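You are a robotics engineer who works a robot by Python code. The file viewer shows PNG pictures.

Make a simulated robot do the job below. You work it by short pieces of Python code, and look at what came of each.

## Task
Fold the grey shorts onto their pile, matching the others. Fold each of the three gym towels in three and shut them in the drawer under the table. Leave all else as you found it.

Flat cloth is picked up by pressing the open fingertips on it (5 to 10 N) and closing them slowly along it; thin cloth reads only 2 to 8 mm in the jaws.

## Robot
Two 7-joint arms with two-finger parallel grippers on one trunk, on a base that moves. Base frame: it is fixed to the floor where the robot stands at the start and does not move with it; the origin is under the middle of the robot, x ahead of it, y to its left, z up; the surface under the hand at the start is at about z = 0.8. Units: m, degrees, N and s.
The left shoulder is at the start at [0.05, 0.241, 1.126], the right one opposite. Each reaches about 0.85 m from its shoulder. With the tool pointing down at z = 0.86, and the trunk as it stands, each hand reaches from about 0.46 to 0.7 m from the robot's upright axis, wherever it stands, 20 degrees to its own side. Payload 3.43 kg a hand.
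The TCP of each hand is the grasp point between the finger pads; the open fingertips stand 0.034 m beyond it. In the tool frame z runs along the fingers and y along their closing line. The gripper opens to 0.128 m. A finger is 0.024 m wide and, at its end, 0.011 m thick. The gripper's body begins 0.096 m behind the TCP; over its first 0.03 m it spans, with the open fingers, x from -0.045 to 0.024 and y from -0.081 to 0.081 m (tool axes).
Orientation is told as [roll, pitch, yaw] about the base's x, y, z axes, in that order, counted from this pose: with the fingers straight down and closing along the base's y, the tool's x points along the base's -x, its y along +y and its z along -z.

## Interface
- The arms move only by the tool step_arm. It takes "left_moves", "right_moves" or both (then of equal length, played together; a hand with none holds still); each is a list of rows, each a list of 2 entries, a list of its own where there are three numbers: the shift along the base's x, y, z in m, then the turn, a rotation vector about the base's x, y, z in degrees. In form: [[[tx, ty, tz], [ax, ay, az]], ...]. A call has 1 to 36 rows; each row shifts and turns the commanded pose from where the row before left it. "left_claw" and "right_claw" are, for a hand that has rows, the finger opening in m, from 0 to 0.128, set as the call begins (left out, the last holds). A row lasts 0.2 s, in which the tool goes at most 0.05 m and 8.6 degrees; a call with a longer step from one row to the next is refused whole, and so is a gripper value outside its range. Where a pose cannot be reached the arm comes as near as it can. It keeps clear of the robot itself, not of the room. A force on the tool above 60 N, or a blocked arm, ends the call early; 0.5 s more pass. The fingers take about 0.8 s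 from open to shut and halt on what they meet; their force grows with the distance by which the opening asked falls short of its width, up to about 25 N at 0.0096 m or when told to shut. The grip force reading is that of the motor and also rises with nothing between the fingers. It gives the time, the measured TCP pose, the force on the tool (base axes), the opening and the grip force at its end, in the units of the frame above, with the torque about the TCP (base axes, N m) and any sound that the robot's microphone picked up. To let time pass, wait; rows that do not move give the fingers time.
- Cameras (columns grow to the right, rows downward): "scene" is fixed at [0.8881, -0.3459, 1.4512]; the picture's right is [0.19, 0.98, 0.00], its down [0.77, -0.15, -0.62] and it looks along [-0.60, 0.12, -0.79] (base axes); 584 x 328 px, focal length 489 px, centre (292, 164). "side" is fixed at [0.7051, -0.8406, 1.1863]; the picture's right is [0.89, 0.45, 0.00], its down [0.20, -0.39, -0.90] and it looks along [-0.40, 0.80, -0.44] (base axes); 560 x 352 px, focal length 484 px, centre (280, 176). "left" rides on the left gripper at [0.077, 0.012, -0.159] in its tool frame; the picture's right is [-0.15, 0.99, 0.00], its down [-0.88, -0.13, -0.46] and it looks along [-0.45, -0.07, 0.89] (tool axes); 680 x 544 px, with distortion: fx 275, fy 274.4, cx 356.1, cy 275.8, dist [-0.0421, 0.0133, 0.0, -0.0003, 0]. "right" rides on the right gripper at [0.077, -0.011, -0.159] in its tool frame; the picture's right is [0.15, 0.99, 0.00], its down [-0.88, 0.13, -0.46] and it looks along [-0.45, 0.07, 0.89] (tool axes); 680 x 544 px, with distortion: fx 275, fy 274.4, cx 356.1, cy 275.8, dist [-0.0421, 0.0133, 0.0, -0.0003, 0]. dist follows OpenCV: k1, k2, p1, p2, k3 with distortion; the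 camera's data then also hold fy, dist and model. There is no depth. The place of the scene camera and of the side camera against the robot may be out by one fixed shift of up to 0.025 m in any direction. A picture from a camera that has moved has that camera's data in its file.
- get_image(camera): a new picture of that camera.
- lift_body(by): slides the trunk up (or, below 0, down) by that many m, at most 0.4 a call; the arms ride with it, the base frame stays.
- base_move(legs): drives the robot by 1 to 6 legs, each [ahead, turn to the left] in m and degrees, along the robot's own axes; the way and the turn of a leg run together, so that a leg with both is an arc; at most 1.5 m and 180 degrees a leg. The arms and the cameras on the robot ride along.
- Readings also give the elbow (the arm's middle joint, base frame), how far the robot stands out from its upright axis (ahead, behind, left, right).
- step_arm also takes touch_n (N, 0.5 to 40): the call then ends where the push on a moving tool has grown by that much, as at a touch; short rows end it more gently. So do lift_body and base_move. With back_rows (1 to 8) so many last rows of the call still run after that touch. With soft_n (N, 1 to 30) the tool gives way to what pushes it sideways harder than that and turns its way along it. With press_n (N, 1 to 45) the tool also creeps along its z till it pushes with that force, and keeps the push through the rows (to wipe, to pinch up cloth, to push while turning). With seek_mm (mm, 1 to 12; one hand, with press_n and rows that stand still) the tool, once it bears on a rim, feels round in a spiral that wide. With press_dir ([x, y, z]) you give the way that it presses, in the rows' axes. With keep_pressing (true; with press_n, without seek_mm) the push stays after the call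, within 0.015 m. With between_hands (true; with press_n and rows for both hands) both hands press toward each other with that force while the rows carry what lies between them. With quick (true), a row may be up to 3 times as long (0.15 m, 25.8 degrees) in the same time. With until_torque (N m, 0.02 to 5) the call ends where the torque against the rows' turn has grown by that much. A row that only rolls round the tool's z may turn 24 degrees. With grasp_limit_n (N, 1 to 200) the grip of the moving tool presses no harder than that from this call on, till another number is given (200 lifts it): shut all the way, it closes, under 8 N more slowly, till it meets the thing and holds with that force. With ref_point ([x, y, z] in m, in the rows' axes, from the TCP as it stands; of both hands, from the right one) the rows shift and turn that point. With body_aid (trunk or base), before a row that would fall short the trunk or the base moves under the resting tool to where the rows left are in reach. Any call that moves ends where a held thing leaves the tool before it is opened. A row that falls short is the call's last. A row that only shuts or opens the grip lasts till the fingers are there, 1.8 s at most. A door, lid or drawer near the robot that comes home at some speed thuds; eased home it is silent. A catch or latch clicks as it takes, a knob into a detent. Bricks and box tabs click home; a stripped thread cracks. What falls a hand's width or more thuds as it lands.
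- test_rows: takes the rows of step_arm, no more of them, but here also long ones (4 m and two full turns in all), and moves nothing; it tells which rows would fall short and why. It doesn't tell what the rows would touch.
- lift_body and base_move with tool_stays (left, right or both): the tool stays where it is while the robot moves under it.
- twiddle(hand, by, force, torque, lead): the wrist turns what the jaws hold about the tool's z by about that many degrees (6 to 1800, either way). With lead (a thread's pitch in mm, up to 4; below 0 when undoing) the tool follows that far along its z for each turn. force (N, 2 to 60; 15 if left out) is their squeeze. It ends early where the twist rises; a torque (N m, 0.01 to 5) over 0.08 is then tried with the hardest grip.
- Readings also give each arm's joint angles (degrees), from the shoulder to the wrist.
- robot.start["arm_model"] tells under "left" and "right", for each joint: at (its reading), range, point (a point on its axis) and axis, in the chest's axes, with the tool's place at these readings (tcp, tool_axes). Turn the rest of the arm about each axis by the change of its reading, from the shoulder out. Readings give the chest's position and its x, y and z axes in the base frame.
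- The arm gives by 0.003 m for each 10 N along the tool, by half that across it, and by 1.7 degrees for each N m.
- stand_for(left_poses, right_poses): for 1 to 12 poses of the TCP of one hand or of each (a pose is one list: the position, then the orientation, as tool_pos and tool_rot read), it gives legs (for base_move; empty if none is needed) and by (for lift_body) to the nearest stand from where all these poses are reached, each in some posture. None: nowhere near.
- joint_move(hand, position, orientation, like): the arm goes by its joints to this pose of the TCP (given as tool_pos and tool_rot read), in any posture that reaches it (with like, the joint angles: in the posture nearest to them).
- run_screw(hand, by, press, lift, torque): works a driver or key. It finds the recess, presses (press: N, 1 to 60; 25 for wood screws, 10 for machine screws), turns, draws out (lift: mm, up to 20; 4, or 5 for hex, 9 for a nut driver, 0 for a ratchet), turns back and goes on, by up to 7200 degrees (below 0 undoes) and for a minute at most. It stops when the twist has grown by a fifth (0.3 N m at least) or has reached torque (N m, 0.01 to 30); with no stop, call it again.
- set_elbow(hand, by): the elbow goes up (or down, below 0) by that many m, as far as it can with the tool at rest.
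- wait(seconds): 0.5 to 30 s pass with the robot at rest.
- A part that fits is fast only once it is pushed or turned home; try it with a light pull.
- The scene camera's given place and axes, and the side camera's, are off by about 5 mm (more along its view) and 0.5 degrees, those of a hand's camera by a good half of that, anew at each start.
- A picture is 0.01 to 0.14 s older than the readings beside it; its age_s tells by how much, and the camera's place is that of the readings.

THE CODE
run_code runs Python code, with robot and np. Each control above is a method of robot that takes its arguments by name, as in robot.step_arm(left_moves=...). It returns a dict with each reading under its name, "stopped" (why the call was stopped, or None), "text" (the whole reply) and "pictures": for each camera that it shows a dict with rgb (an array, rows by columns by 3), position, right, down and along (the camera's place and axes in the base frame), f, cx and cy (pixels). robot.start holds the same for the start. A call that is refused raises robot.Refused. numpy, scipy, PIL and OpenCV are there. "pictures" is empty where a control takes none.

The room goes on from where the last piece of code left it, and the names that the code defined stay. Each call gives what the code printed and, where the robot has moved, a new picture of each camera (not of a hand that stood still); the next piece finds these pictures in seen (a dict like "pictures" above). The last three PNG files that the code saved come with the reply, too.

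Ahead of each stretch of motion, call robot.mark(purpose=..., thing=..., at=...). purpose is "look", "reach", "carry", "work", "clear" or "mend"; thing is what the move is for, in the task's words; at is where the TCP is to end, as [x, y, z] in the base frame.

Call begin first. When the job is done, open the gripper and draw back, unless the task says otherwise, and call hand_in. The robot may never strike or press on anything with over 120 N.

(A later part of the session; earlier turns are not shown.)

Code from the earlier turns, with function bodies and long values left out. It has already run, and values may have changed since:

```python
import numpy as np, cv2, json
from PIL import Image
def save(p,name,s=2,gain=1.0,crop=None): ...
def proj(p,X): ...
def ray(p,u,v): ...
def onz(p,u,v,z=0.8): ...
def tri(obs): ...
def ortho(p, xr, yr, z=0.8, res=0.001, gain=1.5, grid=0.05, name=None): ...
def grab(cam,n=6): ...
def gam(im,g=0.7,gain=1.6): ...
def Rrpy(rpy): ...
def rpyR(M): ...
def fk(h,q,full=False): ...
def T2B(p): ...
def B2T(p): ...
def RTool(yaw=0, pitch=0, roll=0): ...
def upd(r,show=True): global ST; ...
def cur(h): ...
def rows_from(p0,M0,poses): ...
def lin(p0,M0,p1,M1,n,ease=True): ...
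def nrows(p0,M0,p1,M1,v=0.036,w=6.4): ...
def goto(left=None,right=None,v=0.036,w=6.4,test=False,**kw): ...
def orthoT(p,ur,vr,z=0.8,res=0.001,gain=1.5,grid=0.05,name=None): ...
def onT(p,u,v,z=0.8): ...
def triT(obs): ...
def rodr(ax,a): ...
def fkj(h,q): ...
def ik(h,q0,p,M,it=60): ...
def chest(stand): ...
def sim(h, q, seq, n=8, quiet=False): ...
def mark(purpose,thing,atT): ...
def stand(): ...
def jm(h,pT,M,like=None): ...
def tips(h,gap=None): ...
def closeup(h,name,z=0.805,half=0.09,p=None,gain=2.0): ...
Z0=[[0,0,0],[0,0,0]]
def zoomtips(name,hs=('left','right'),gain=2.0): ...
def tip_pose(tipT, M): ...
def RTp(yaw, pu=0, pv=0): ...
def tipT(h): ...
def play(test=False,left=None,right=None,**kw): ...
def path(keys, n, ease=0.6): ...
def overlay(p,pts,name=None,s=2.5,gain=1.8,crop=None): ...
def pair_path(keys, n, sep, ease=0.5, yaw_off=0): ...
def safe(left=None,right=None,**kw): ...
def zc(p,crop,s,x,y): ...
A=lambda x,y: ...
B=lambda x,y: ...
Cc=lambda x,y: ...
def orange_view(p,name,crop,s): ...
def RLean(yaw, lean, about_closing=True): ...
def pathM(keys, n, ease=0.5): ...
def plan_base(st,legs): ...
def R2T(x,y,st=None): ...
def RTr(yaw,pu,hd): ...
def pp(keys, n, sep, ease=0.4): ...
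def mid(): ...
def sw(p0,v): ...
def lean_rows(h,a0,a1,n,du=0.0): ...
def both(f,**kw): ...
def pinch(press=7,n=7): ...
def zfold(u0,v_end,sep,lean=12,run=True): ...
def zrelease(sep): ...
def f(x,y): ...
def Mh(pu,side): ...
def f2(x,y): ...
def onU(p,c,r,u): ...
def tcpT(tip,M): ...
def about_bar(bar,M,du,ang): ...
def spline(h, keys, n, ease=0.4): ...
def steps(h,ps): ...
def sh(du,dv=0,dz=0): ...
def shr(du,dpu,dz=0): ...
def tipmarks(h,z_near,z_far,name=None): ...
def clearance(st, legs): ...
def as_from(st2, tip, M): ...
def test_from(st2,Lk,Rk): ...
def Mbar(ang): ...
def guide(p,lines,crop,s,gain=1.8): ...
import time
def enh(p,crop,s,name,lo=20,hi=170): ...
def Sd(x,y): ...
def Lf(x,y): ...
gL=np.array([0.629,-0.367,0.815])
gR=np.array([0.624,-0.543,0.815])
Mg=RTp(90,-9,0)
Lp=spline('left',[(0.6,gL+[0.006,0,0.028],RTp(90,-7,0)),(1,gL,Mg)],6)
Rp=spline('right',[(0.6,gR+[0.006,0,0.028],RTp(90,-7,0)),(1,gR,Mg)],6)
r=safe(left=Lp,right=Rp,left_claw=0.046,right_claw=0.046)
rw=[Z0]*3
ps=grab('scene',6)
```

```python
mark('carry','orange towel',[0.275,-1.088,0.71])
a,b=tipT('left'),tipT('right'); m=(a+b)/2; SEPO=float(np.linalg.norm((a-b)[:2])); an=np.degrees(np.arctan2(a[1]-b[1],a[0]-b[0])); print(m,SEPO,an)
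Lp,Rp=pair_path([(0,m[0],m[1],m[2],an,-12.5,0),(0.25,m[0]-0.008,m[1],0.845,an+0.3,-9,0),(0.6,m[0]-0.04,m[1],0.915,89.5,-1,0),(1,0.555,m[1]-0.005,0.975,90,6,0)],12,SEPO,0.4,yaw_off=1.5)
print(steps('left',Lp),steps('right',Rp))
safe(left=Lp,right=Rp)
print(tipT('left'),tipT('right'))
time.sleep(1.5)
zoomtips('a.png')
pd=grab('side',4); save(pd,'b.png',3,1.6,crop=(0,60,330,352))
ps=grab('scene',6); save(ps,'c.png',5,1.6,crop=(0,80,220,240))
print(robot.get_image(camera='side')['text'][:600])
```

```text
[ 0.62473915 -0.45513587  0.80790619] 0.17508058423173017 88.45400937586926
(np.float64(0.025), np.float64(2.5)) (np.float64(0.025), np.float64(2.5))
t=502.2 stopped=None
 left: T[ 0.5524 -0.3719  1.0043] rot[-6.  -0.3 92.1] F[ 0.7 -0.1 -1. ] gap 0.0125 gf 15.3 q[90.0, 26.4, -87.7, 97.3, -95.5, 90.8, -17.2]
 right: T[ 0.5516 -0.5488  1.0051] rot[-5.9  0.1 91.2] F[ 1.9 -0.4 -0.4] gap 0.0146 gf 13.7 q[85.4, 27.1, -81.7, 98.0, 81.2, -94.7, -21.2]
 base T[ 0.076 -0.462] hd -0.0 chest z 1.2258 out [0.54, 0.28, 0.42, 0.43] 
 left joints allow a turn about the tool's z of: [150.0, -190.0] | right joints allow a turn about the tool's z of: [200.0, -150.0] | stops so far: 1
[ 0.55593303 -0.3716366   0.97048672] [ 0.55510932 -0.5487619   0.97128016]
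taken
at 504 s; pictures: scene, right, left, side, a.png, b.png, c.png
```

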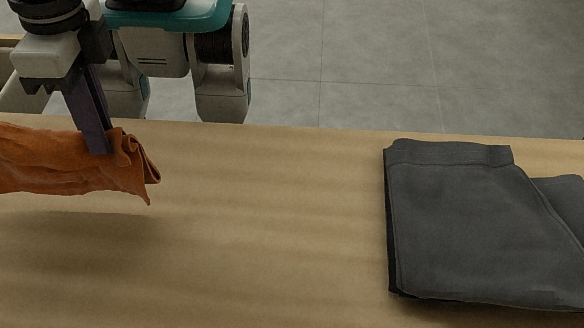

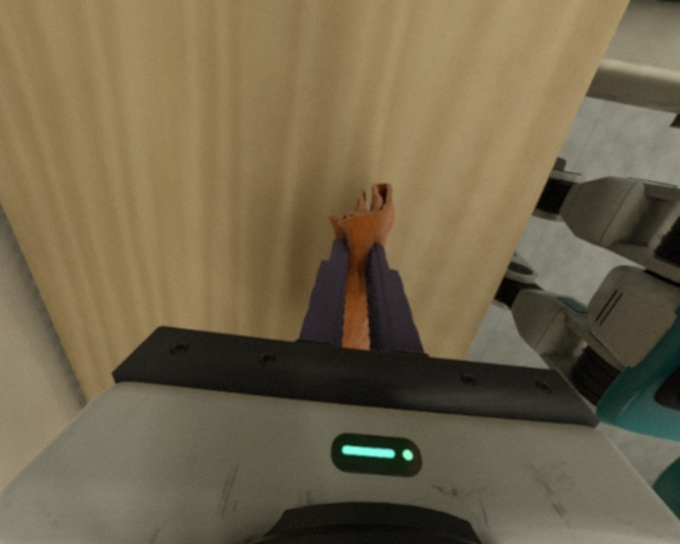

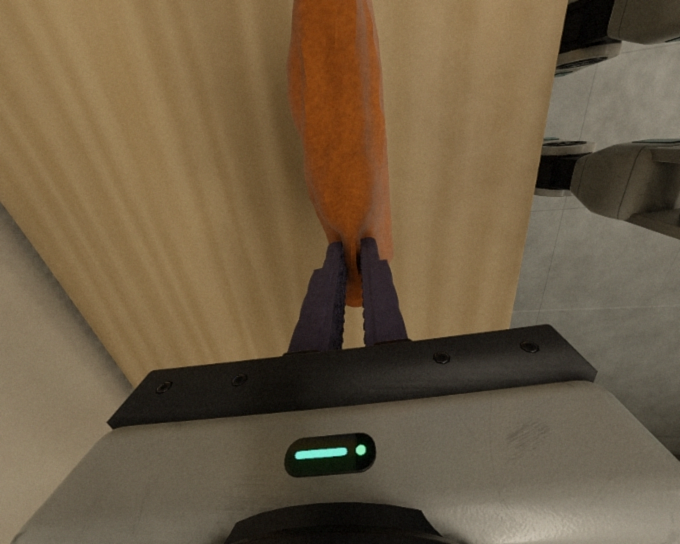

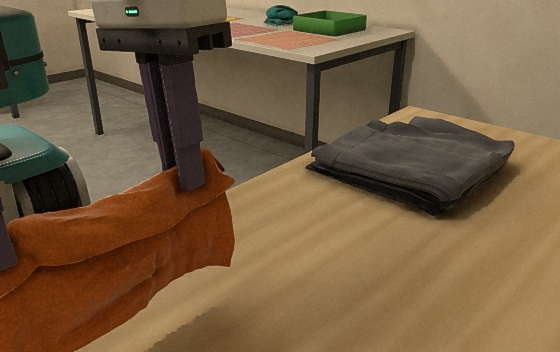

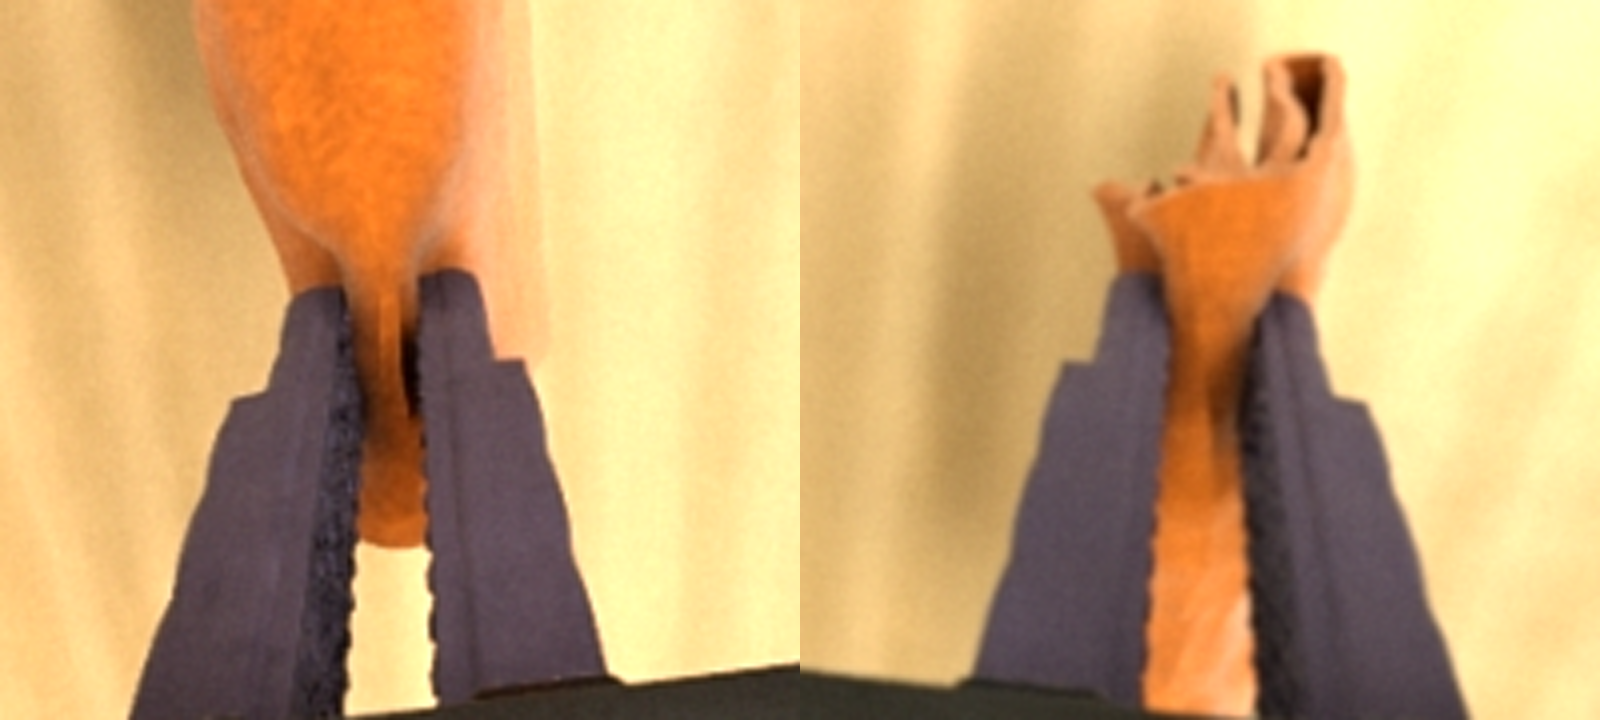

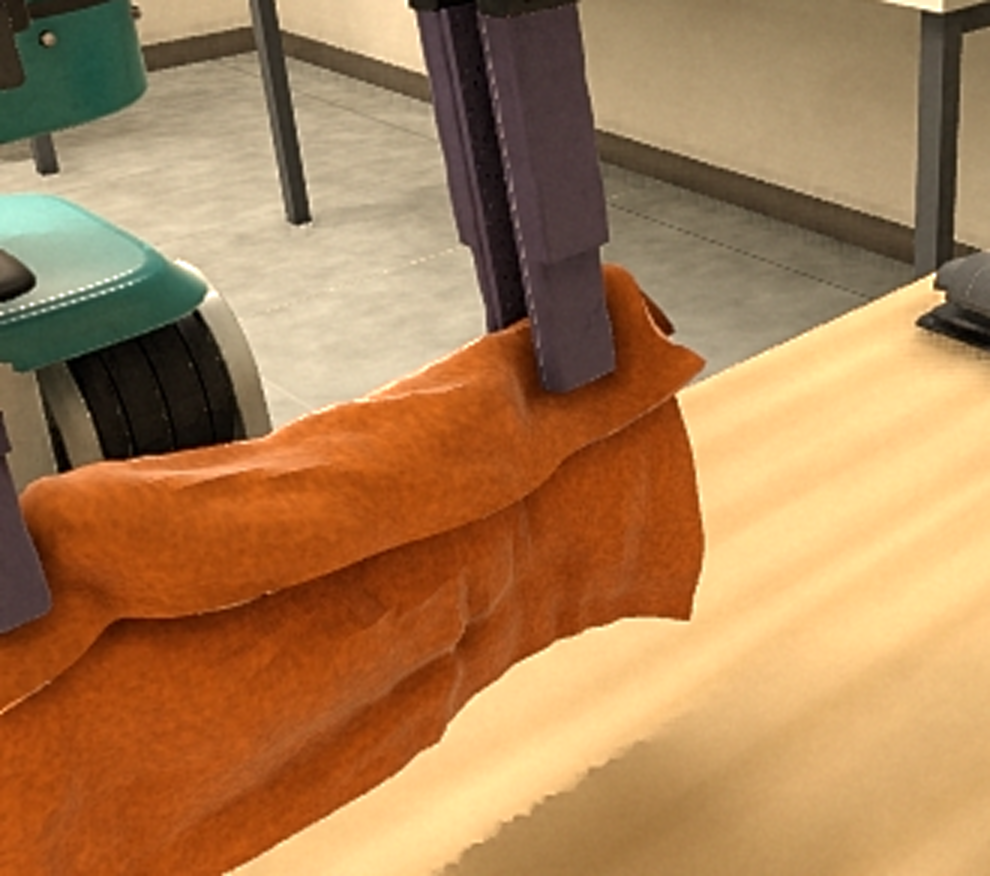

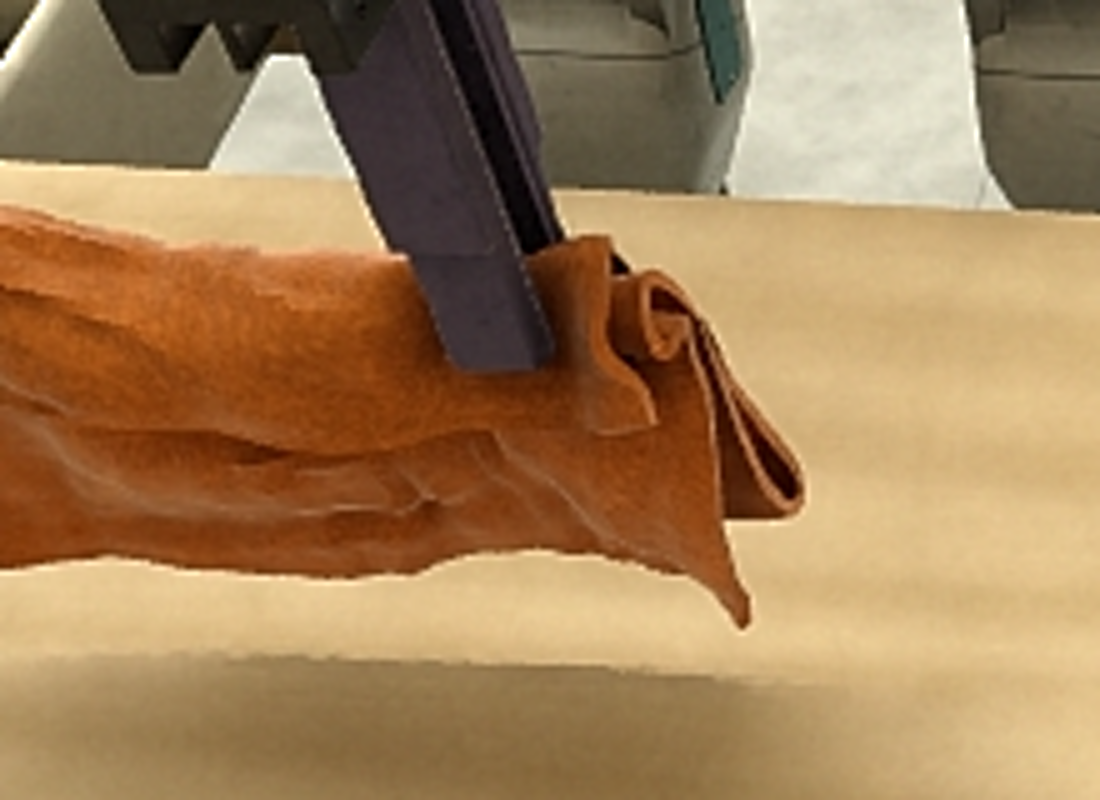

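```python
for legs in ([[-0.045,0],[-0.35,77],[-0.32,0],[0,-77]],[[-0.43,76],[-0.275,0],[0,-76]]):
    print(clearance(stand(),legs))
legs=[[-0.045,0],[-0.35,77],[-0.32,0],[0,-77]]
upd(robot.base_move(legs=legs))
print(stand(),tipT('left'),tipT('right'))
time.sleep(1.0)
zoomtips('a.png')
pl=grab('left',6); pr=grab('right',6)
a=orthoT(pl,(0.0,0.40),(-1.25,-0.75),0.655,0.0007,1.6,0.05)
b=orthoT(pr,(0.0,0.40),(-1.25,-0.75),0.655,0.0007,1.6,0.05)
Image.fromarray(np.hstack([a,b])).save('b.png')
```

```text
[([0.031, -0.462, -0.04], np.float64(0.096)), ([-0.223, -0.664, 76.96], np.float64(0.099)), ([-0.295, -0.976, 76.96], np.float64(0.131)), ([-0.295, -0.976, -0.04], np.float64(0.105))]
[([-0.239, -0.707, 75.96], np.float64(0.097)), ([-0.306, -0.974, 75.96], np.float64(0.137)), ([-0.306, -0.974, -0.04], np.float64(0.116))]
t=513.5 stopped=None
 left: T[ 0.1762 -0.8985  1.0036] rot[-6.  0. 90.] F[-0.3 -0.9 -0.8] gap 0.0122 gf 14.7 q[89.9, 26.6, -87.6, 97.5, -95.6, 90.5, -17.4]
 right: T[ 0.1694 -1.0741  1.0042] rot[-6.1  0.2 89.2] F[ 2.3 -0.5 -0.4] gap 0.0114 gf 13.2 q[85.3, 26.9, -81.7, 98.1, 80.9, -94.7, -20.9]
 base T[-0.303 -0.965] hd -1.8 chest z 1.2258 out [0.53, 0.28, 0.42, 0.42] 
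 stops so far: 1 | cut short: leg 2
(np.float64(-0.30288570627628825), np.float64(-0.9652171408204033), -1.8400000000000016, 1.2258) [ 0.17976839 -0.89845583  0.96978626] [ 0.17304507 -1.074247    0.97039272]
at 514 s; pictures: scene, right, left, side, a.png, b.png
```

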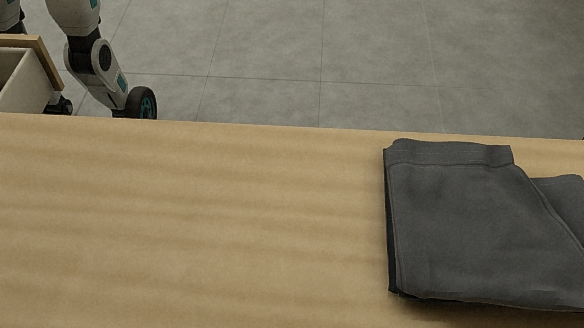

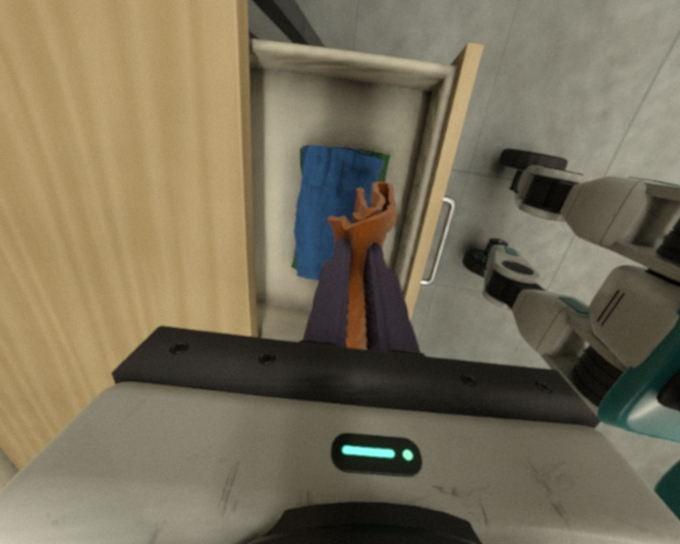

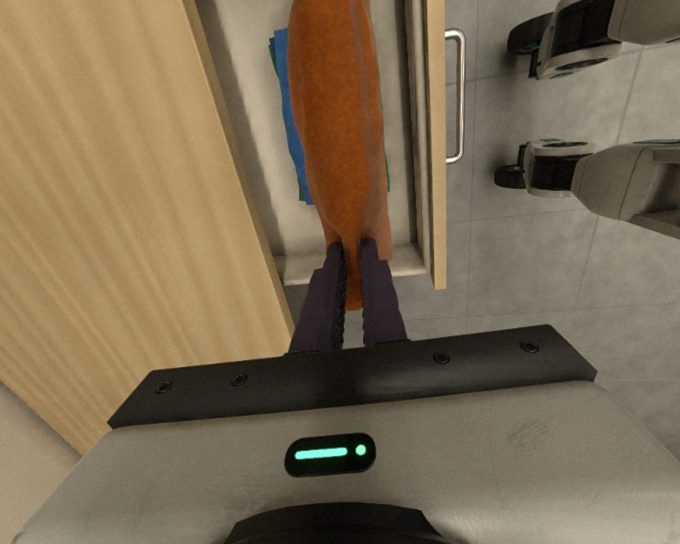

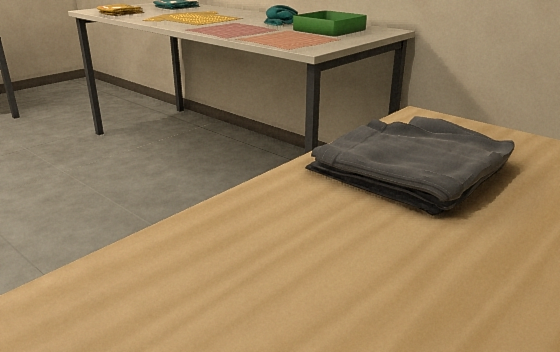

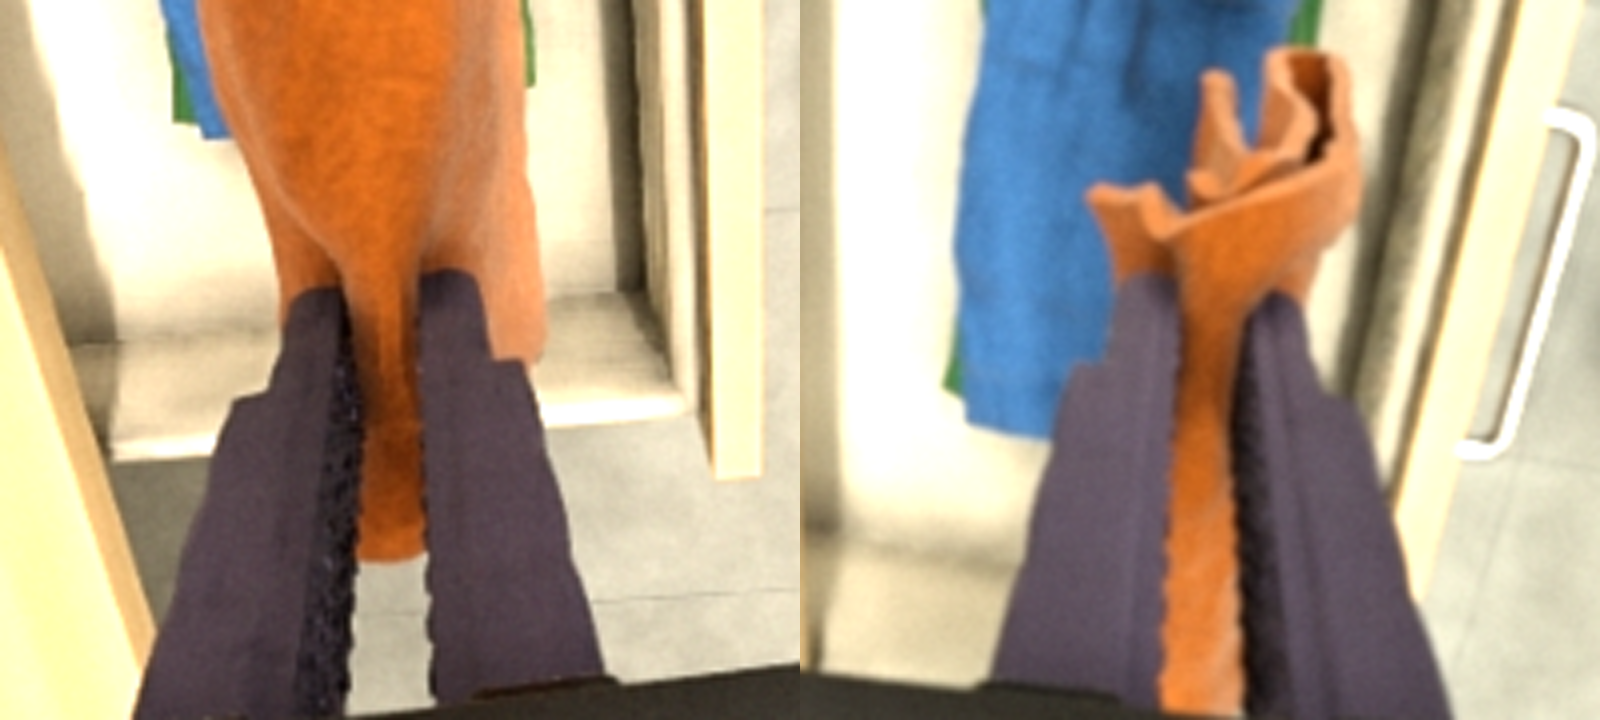

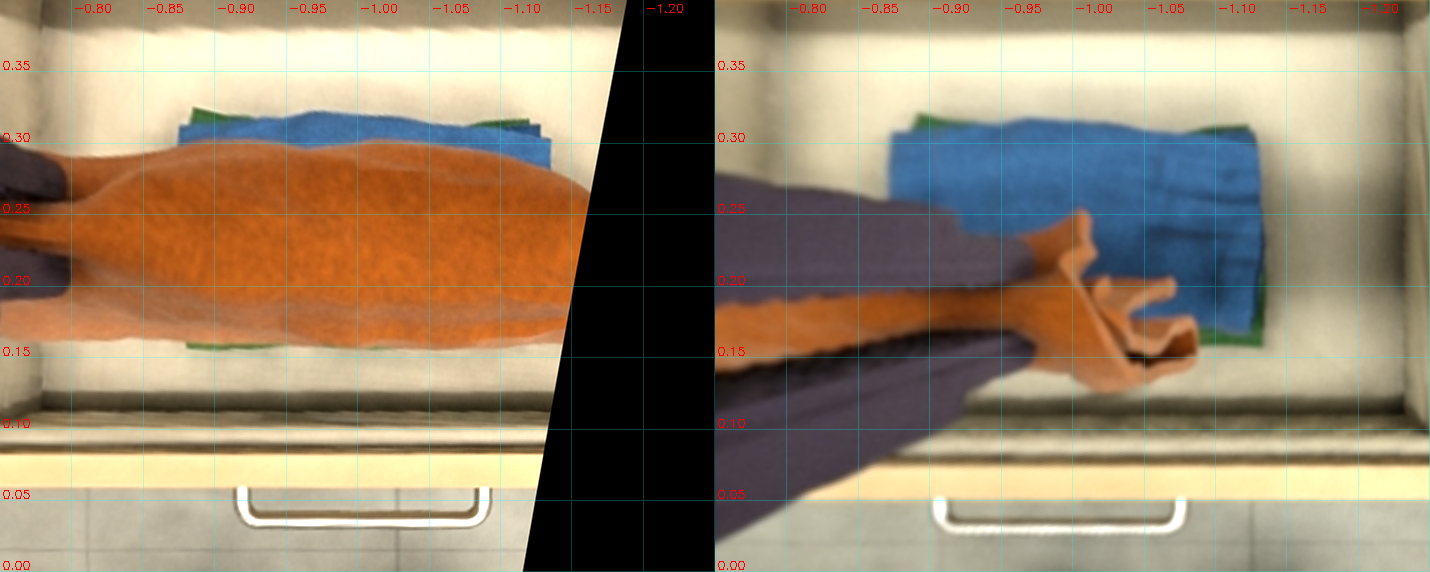

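```python
a,b=tipT('left'),tipT('right'); m=(a+b)/2; an=np.degrees(np.arctan2(a[1]-b[1],a[0]-b[0])); vm=-1.005
keys=[(0,m[0],m[1],m[2],an,6,0),(0.26,0.153,vm,0.85,89.5,2,0),(0.45,0.149,vm,0.773,89.5,0,0),(0.58,0.171,vm,0.749,89.5,0,0),(0.72,0.204,vm,0.726,89.5,1,0),(0.87,0.242,vm,0.702,89.5,3,0),(1,0.272,vm,0.683,89.5,5,0)]
Lp,Rp=pair_path(keys,22,SEPO+0.001,0.3,yaw_off=1.5)
print(steps('left',Lp),steps('right',Rp))
safe(left=Lp,right=Rp)
print(tipT('left'),tipT('right'))
pl=grab('left',6); pr=grab('right',6)
a=orthoT(pl,(0.10,0.36),(-1.18,-0.84),0.672,0.0005,1.7,0.02)
b=orthoT(pr,(0.10,0.36),(-1.18,-0.84),0.672,0.0005,1.7,0.02)
Image.fromarray(np.hstack([a,b])).save('a.png')
save(pr,'b.png',5,1.9,crop=(290,150,560,350))
```

```text
(np.float64(0.023), np.float64(0.7)) (np.float64(0.023), np.float64(0.9))
t=518.6 stopped=None
 left: T[ 0.2694 -0.9169  0.7166] rot[-5.   0.2 91. ] F[-2.1  0.3 -0.3] gap 0.0122 gf 14.4 q[63.1, -0.4, -95.8, 33.2, -104.7, 60.9, -48.0]
 right: T[ 0.2677 -1.0927  0.7167] rot[-5.1  0.  91. ] F[-0.7 -0.6 -0.4] gap 0.011 gf 14.9 q[61.1, 5.3, -88.7, 37.8, 69.4, -62.5, -55.8]
 base T[-0.303 -0.965] hd -1.9 chest z 1.2254 out [0.63, 0.28, 0.29, 0.31] 
 left joints allow a turn about the tool's z of: [120.0, -220.0] | right joints allow a turn about the tool's z of: [230.0, -110.0] | stops so far: 1
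[ 0.27235967 -0.91699175  0.68272959] [ 0.27073157 -1.09260066  0.6828346 ]
at 519 s; pictures: scene, right, left, side, a.png, b.png
```

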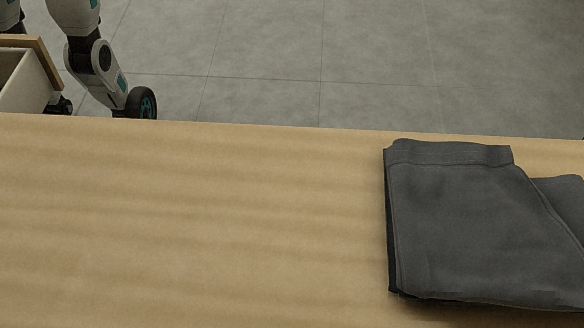

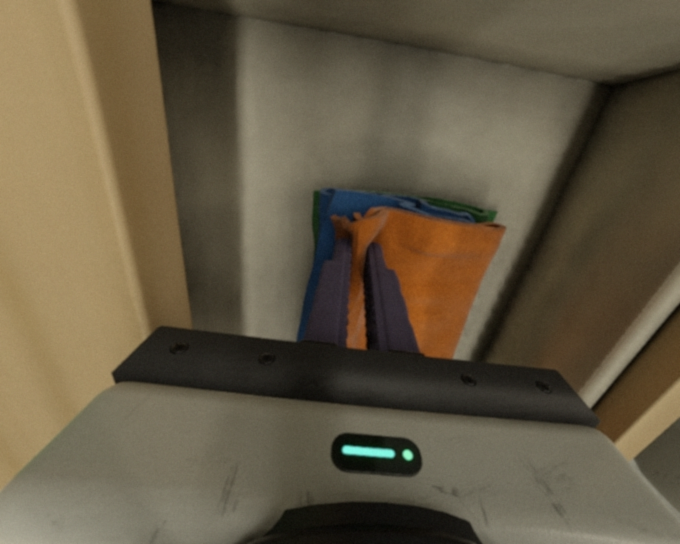

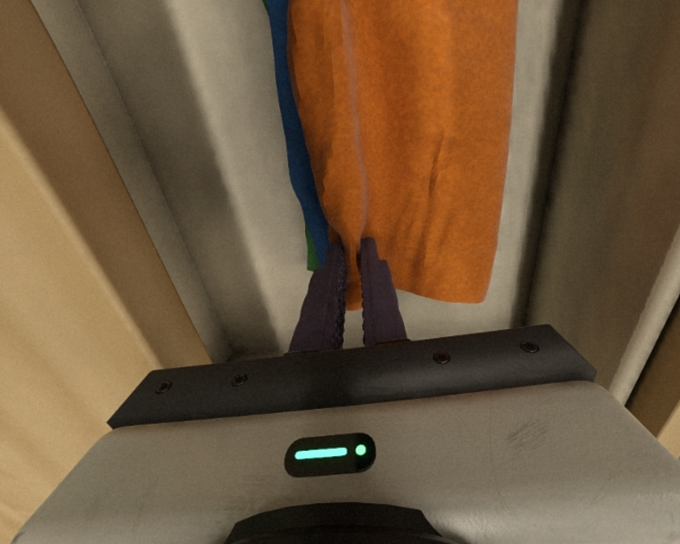

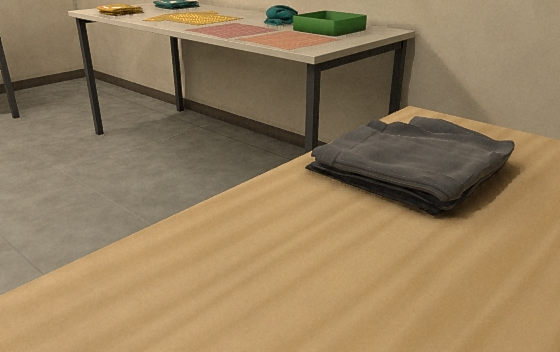

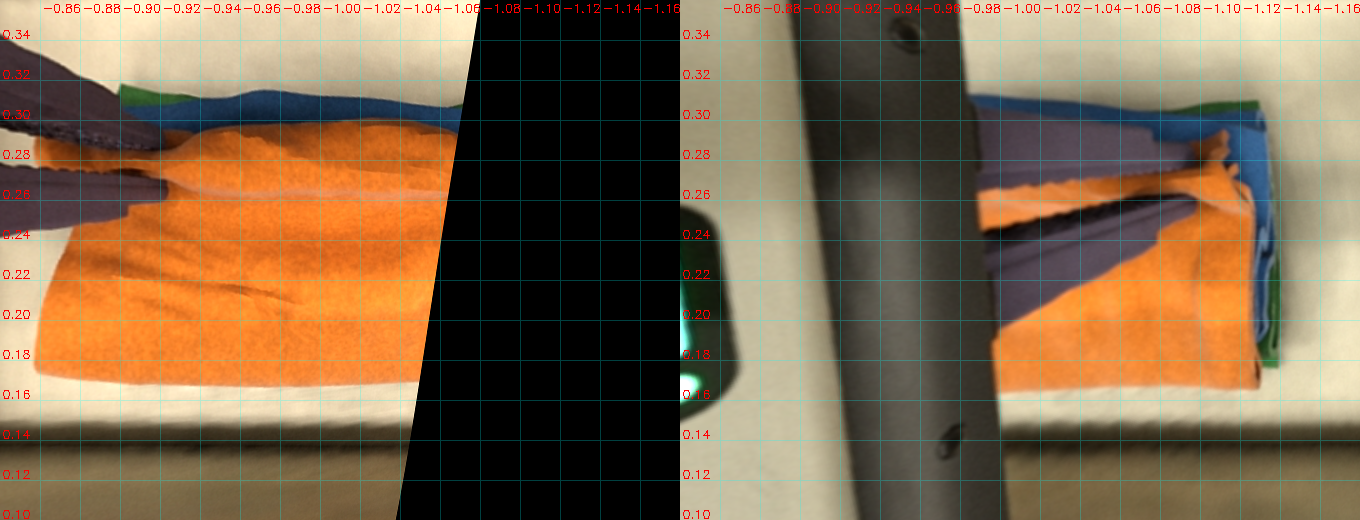

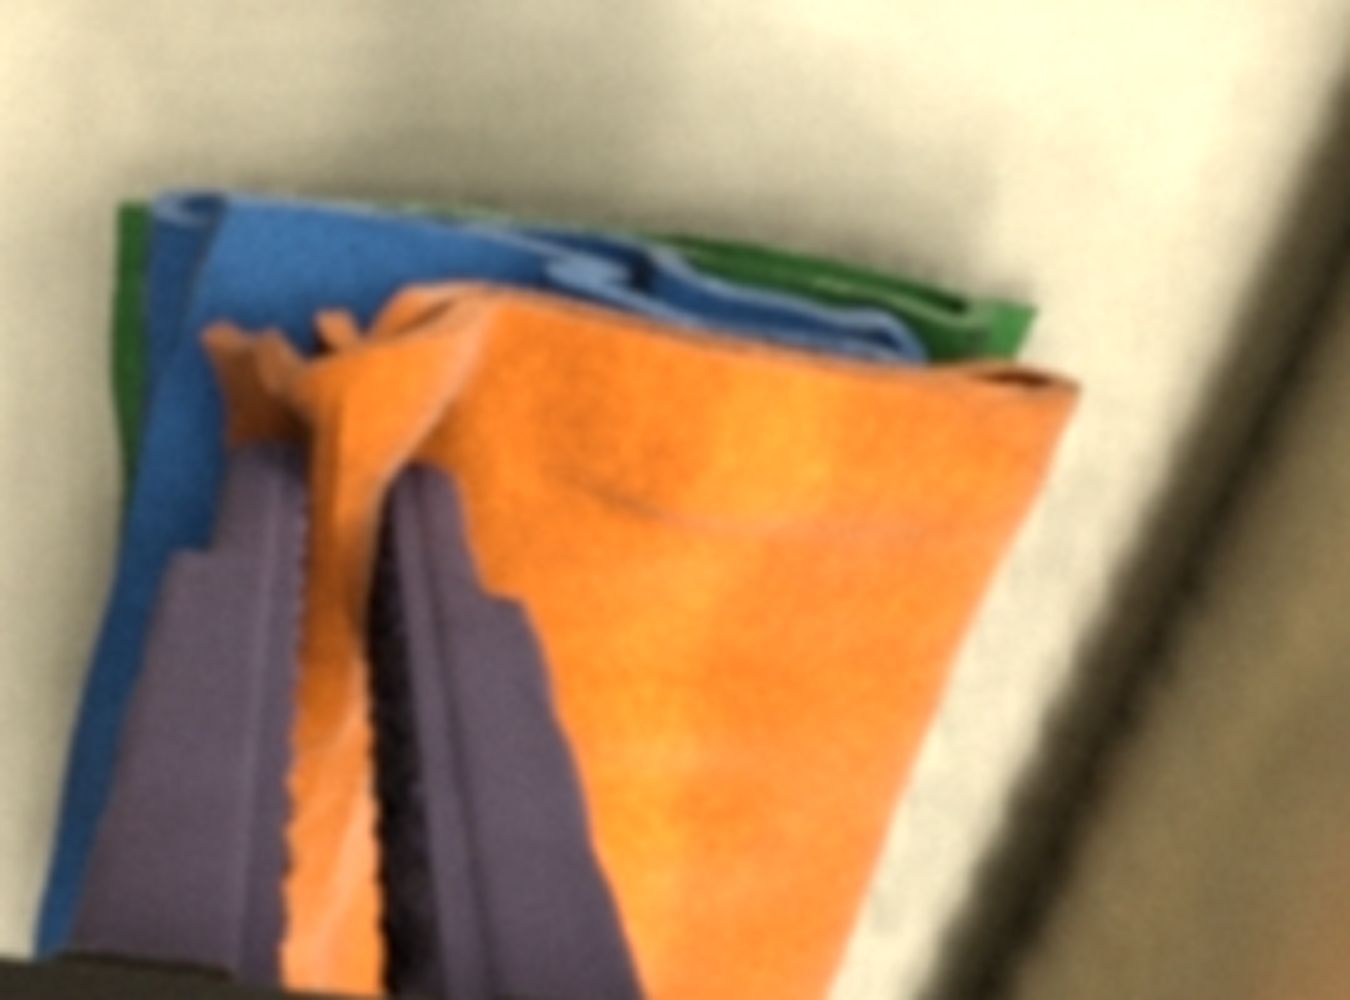

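```python
mark('clear','orange towel',[0.26,-1.093,0.79])
rw=[Z0,shr(0.002,1,0.001),shr(0.003,1,0.001),shr(0.003,1,0.002),shr(0.002,1,0.008),shr(-0.002,0,0.016),shr(-0.006,0,0.022),shr(-0.008,0,0.018)]
print(robot.test_rows(left_moves=rw,right_moves=rw)['text'])
upd(robot.step_arm(left_moves=rw,right_moves=rw,left_claw=0.046,right_claw=0.046,grasp_limit_n=200))
print(tipT('left'),tipT('right'))
pl=grab('left',8); pr=grab('right',8)
a=orthoT(pl,(0.10,0.36),(-1.18,-0.84),0.668,0.0005,1.7,0.02)
b=orthoT(pr,(0.10,0.36),(-1.18,-0.84),0.668,0.0005,1.7,0.02)
Image.fromarray(np.hstack([a,b])).save('a.png')
save(pr,'b.png',5,1.9,crop=(280,130,520,350))
save(pl,'c.png',3,1.7,crop=(220,0,540,320))
```

```text
every row is in reach
t=521.2 stopped=None
 left: T[ 0.2639 -0.9166  0.7848] rot[-9.1 -0.1 91. ] F[-0.4  0.8 -2.4] gap 0.0462 gf 0.0 q[70.5, 10.5, -97.9, 59.2, -109.5, 65.6, -32.2]
 right: T[ 0.2621 -1.0937  0.7853] rot[-9.2 -0.1 91.1] F[-0.2 -1.4  0. ] gap 0.046 gf 0.1 q[67.0, 16.5, -90.6, 62.5, 66.2, -67.4, -42.1]
 base T[-0.303 -0.965] hd -1.8 chest z 1.2264 out [0.62, 0.28, 0.35, 0.37] 
 left joints allow a turn about the tool's z of: [140.0, -210.0] | right joints allow a turn about the tool's z of: [250.0, -130.0] | stops so far: 1
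[ 0.26930893 -0.91645541  0.75122798] [ 0.26752971 -1.09355757  0.75173742]
at 521 s; pictures: scene, right, left, side, a.png, b.png, c.png
```

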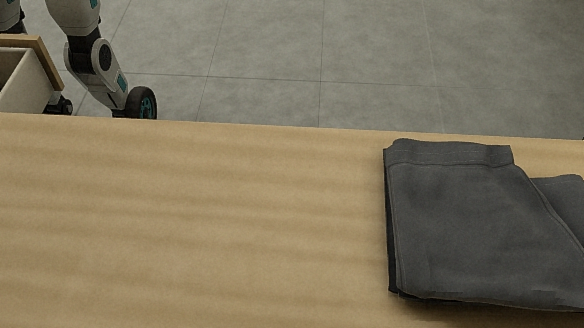

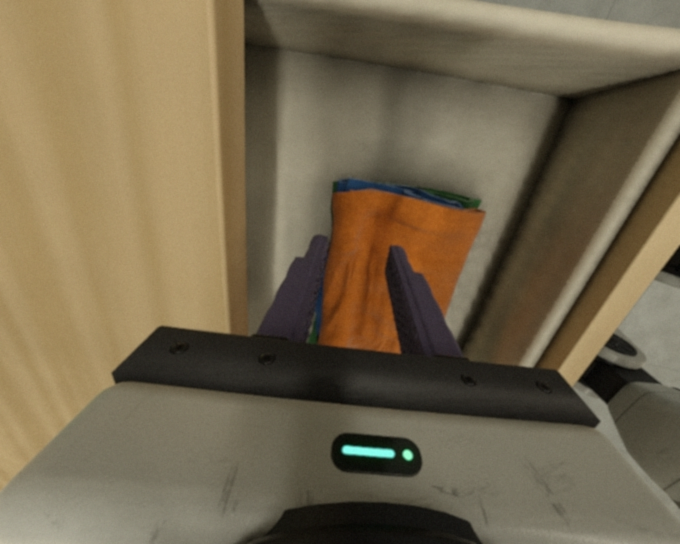

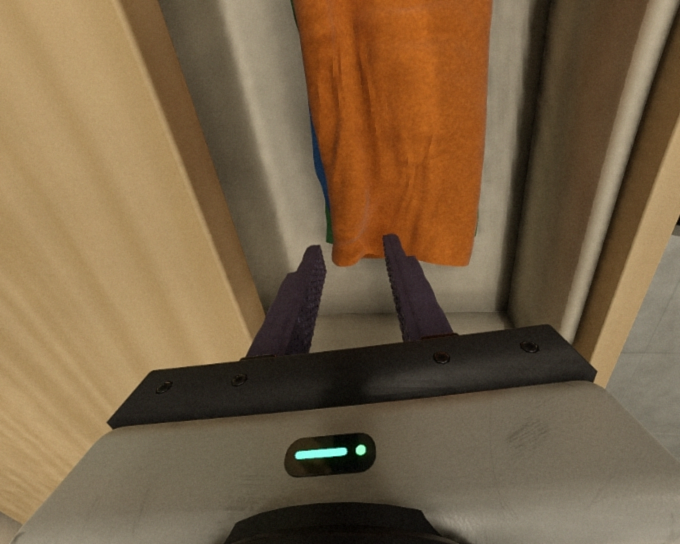

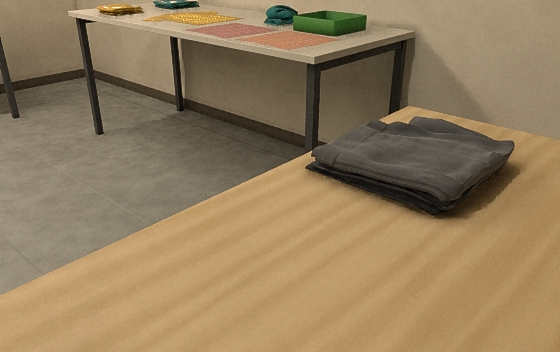

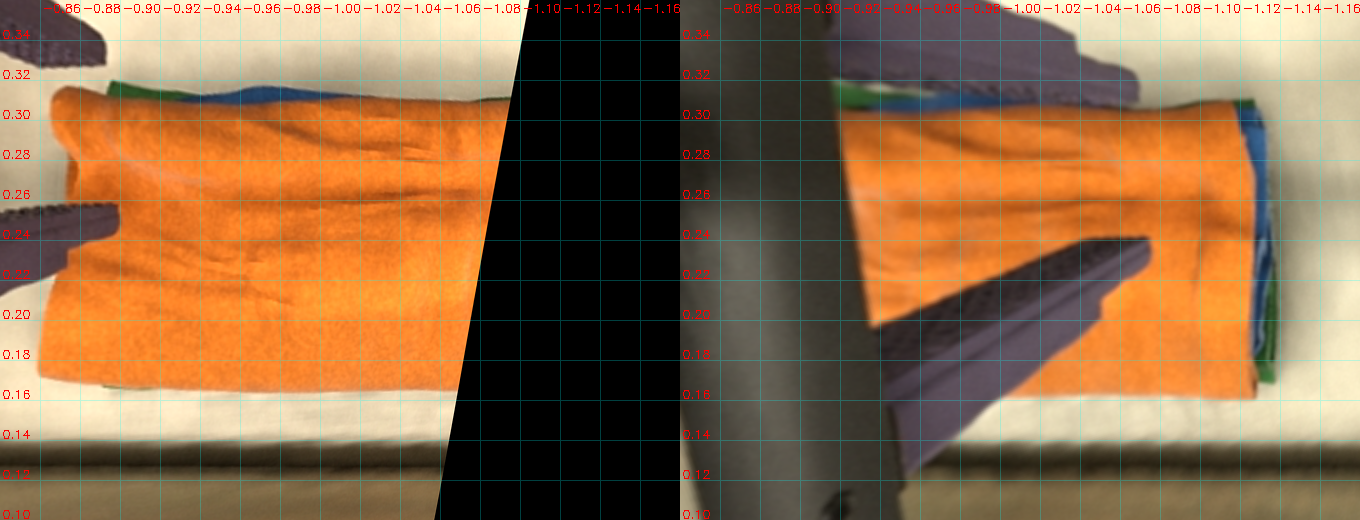

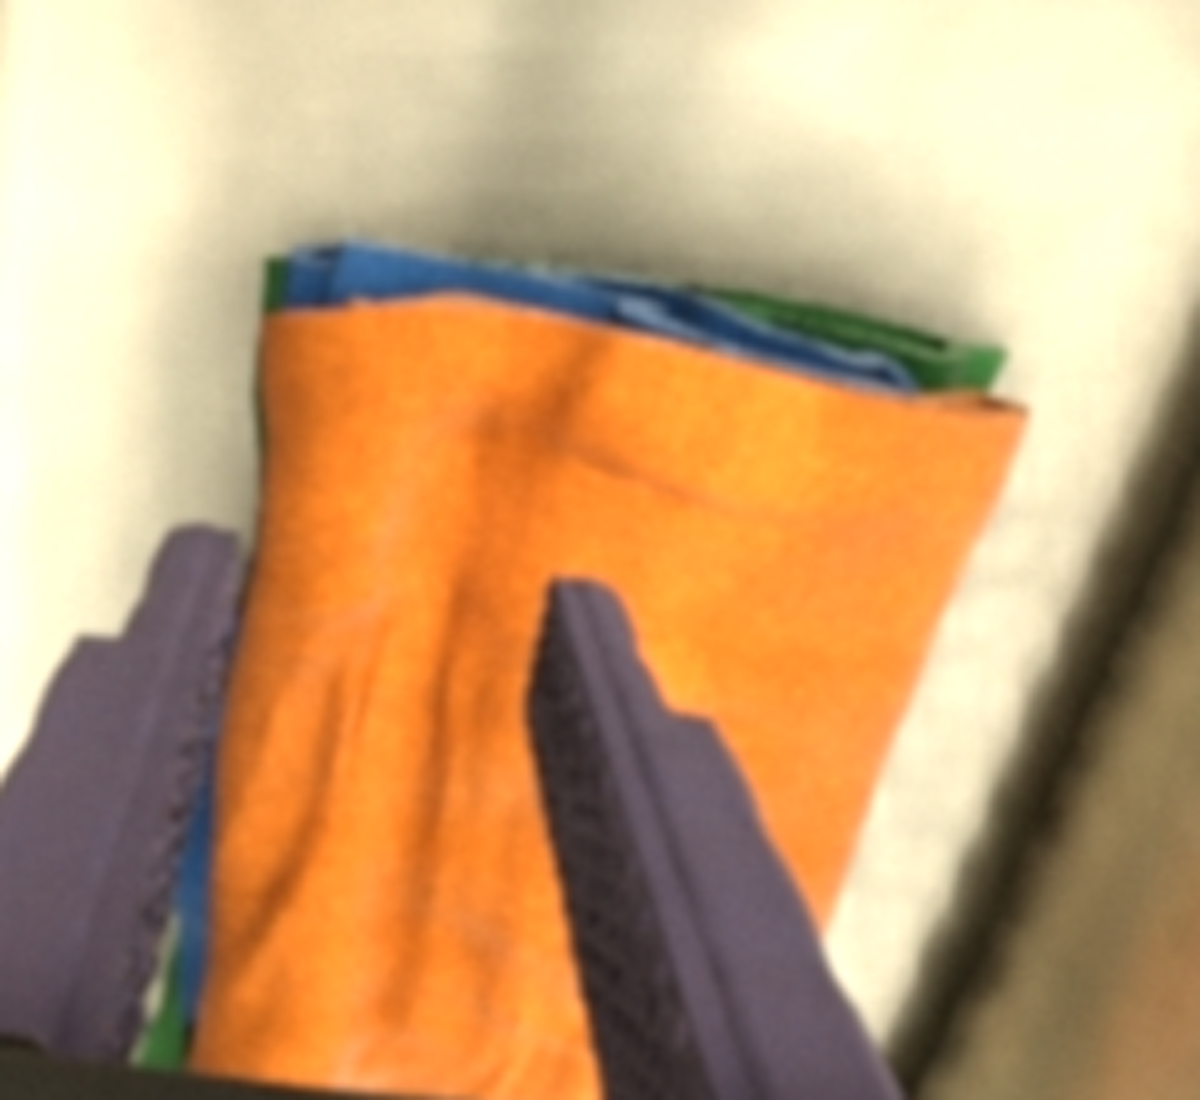

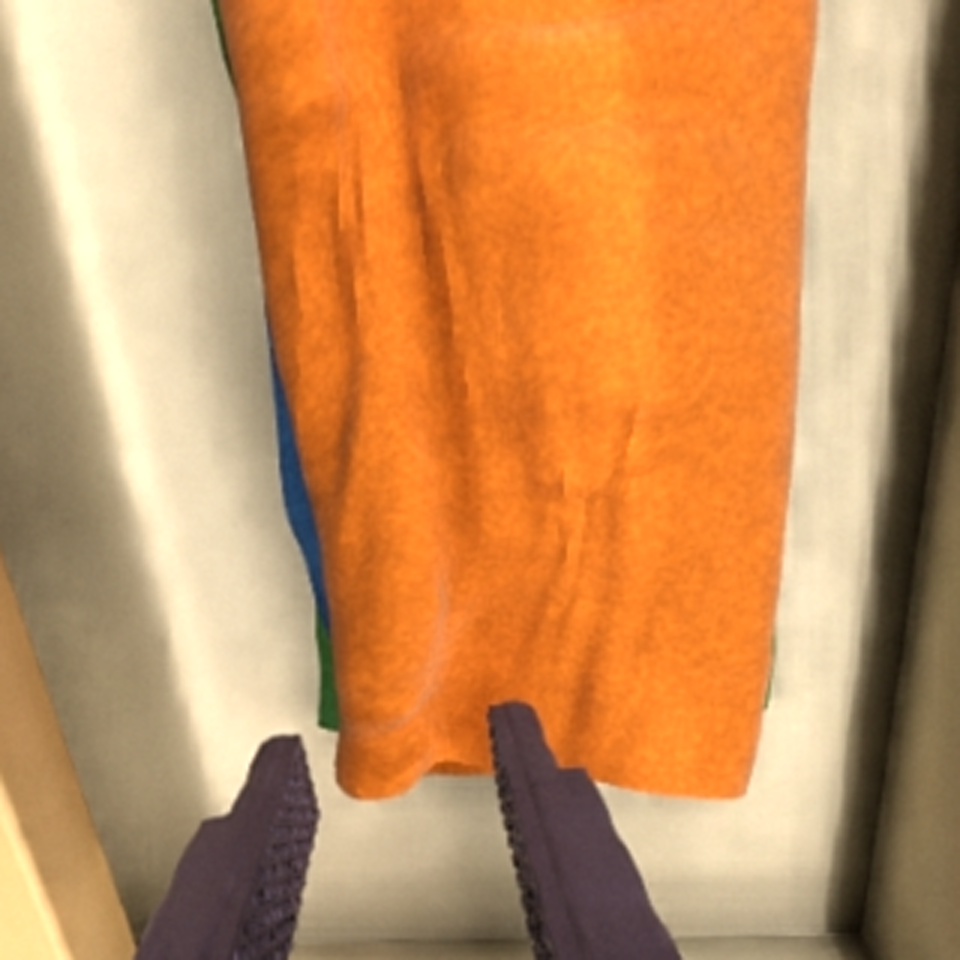

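```python
Ml=RTp(90,3,30)
mark('look','orange towel, far edge',tcpT([0.25,-1.152,0.728],Ml))
Rp=spline('right',[(1,[0.25,-1.152,0.728],Ml)],7,0.5)
print(steps('right',Rp))
safe(right=Rp,right_claw=0.07)
pr=grab('right',12)
save(pr,'b.png',5,2.0,crop=(240,110,480,300))
```

```text
(np.float64(0.015), np.float64(5.6))
t=523.0 stopped=None
 left: T[ 0.2637 -0.9171  0.7845] rot[-9.  -0.1 90.9] F[-0.2  0.3 -2.6] gap 0.0462 gf 0.1 q[70.5, 10.4, -97.9, 59.0, -109.4, 65.6, -32.4]
 right: T[ 0.2476 -1.1682  0.7567] rot[ -2.8 -29.8  89.9] F[ 0.3 -1.   1. ] gap 0.0699 gf 0.0 q[54.4, 29.4, -71.4, 50.3, 97.3, -61.4, -84.1]
 base T[-0.303 -0.965] hd -1.9 chest z 1.2265 out [0.62, 0.28, 0.34, 0.44] 
 right joints allow a turn about the tool's z of: [260.0, -80.0] | stops so far: 1
at 523 s; pictures: scene, right, side, b.png
```

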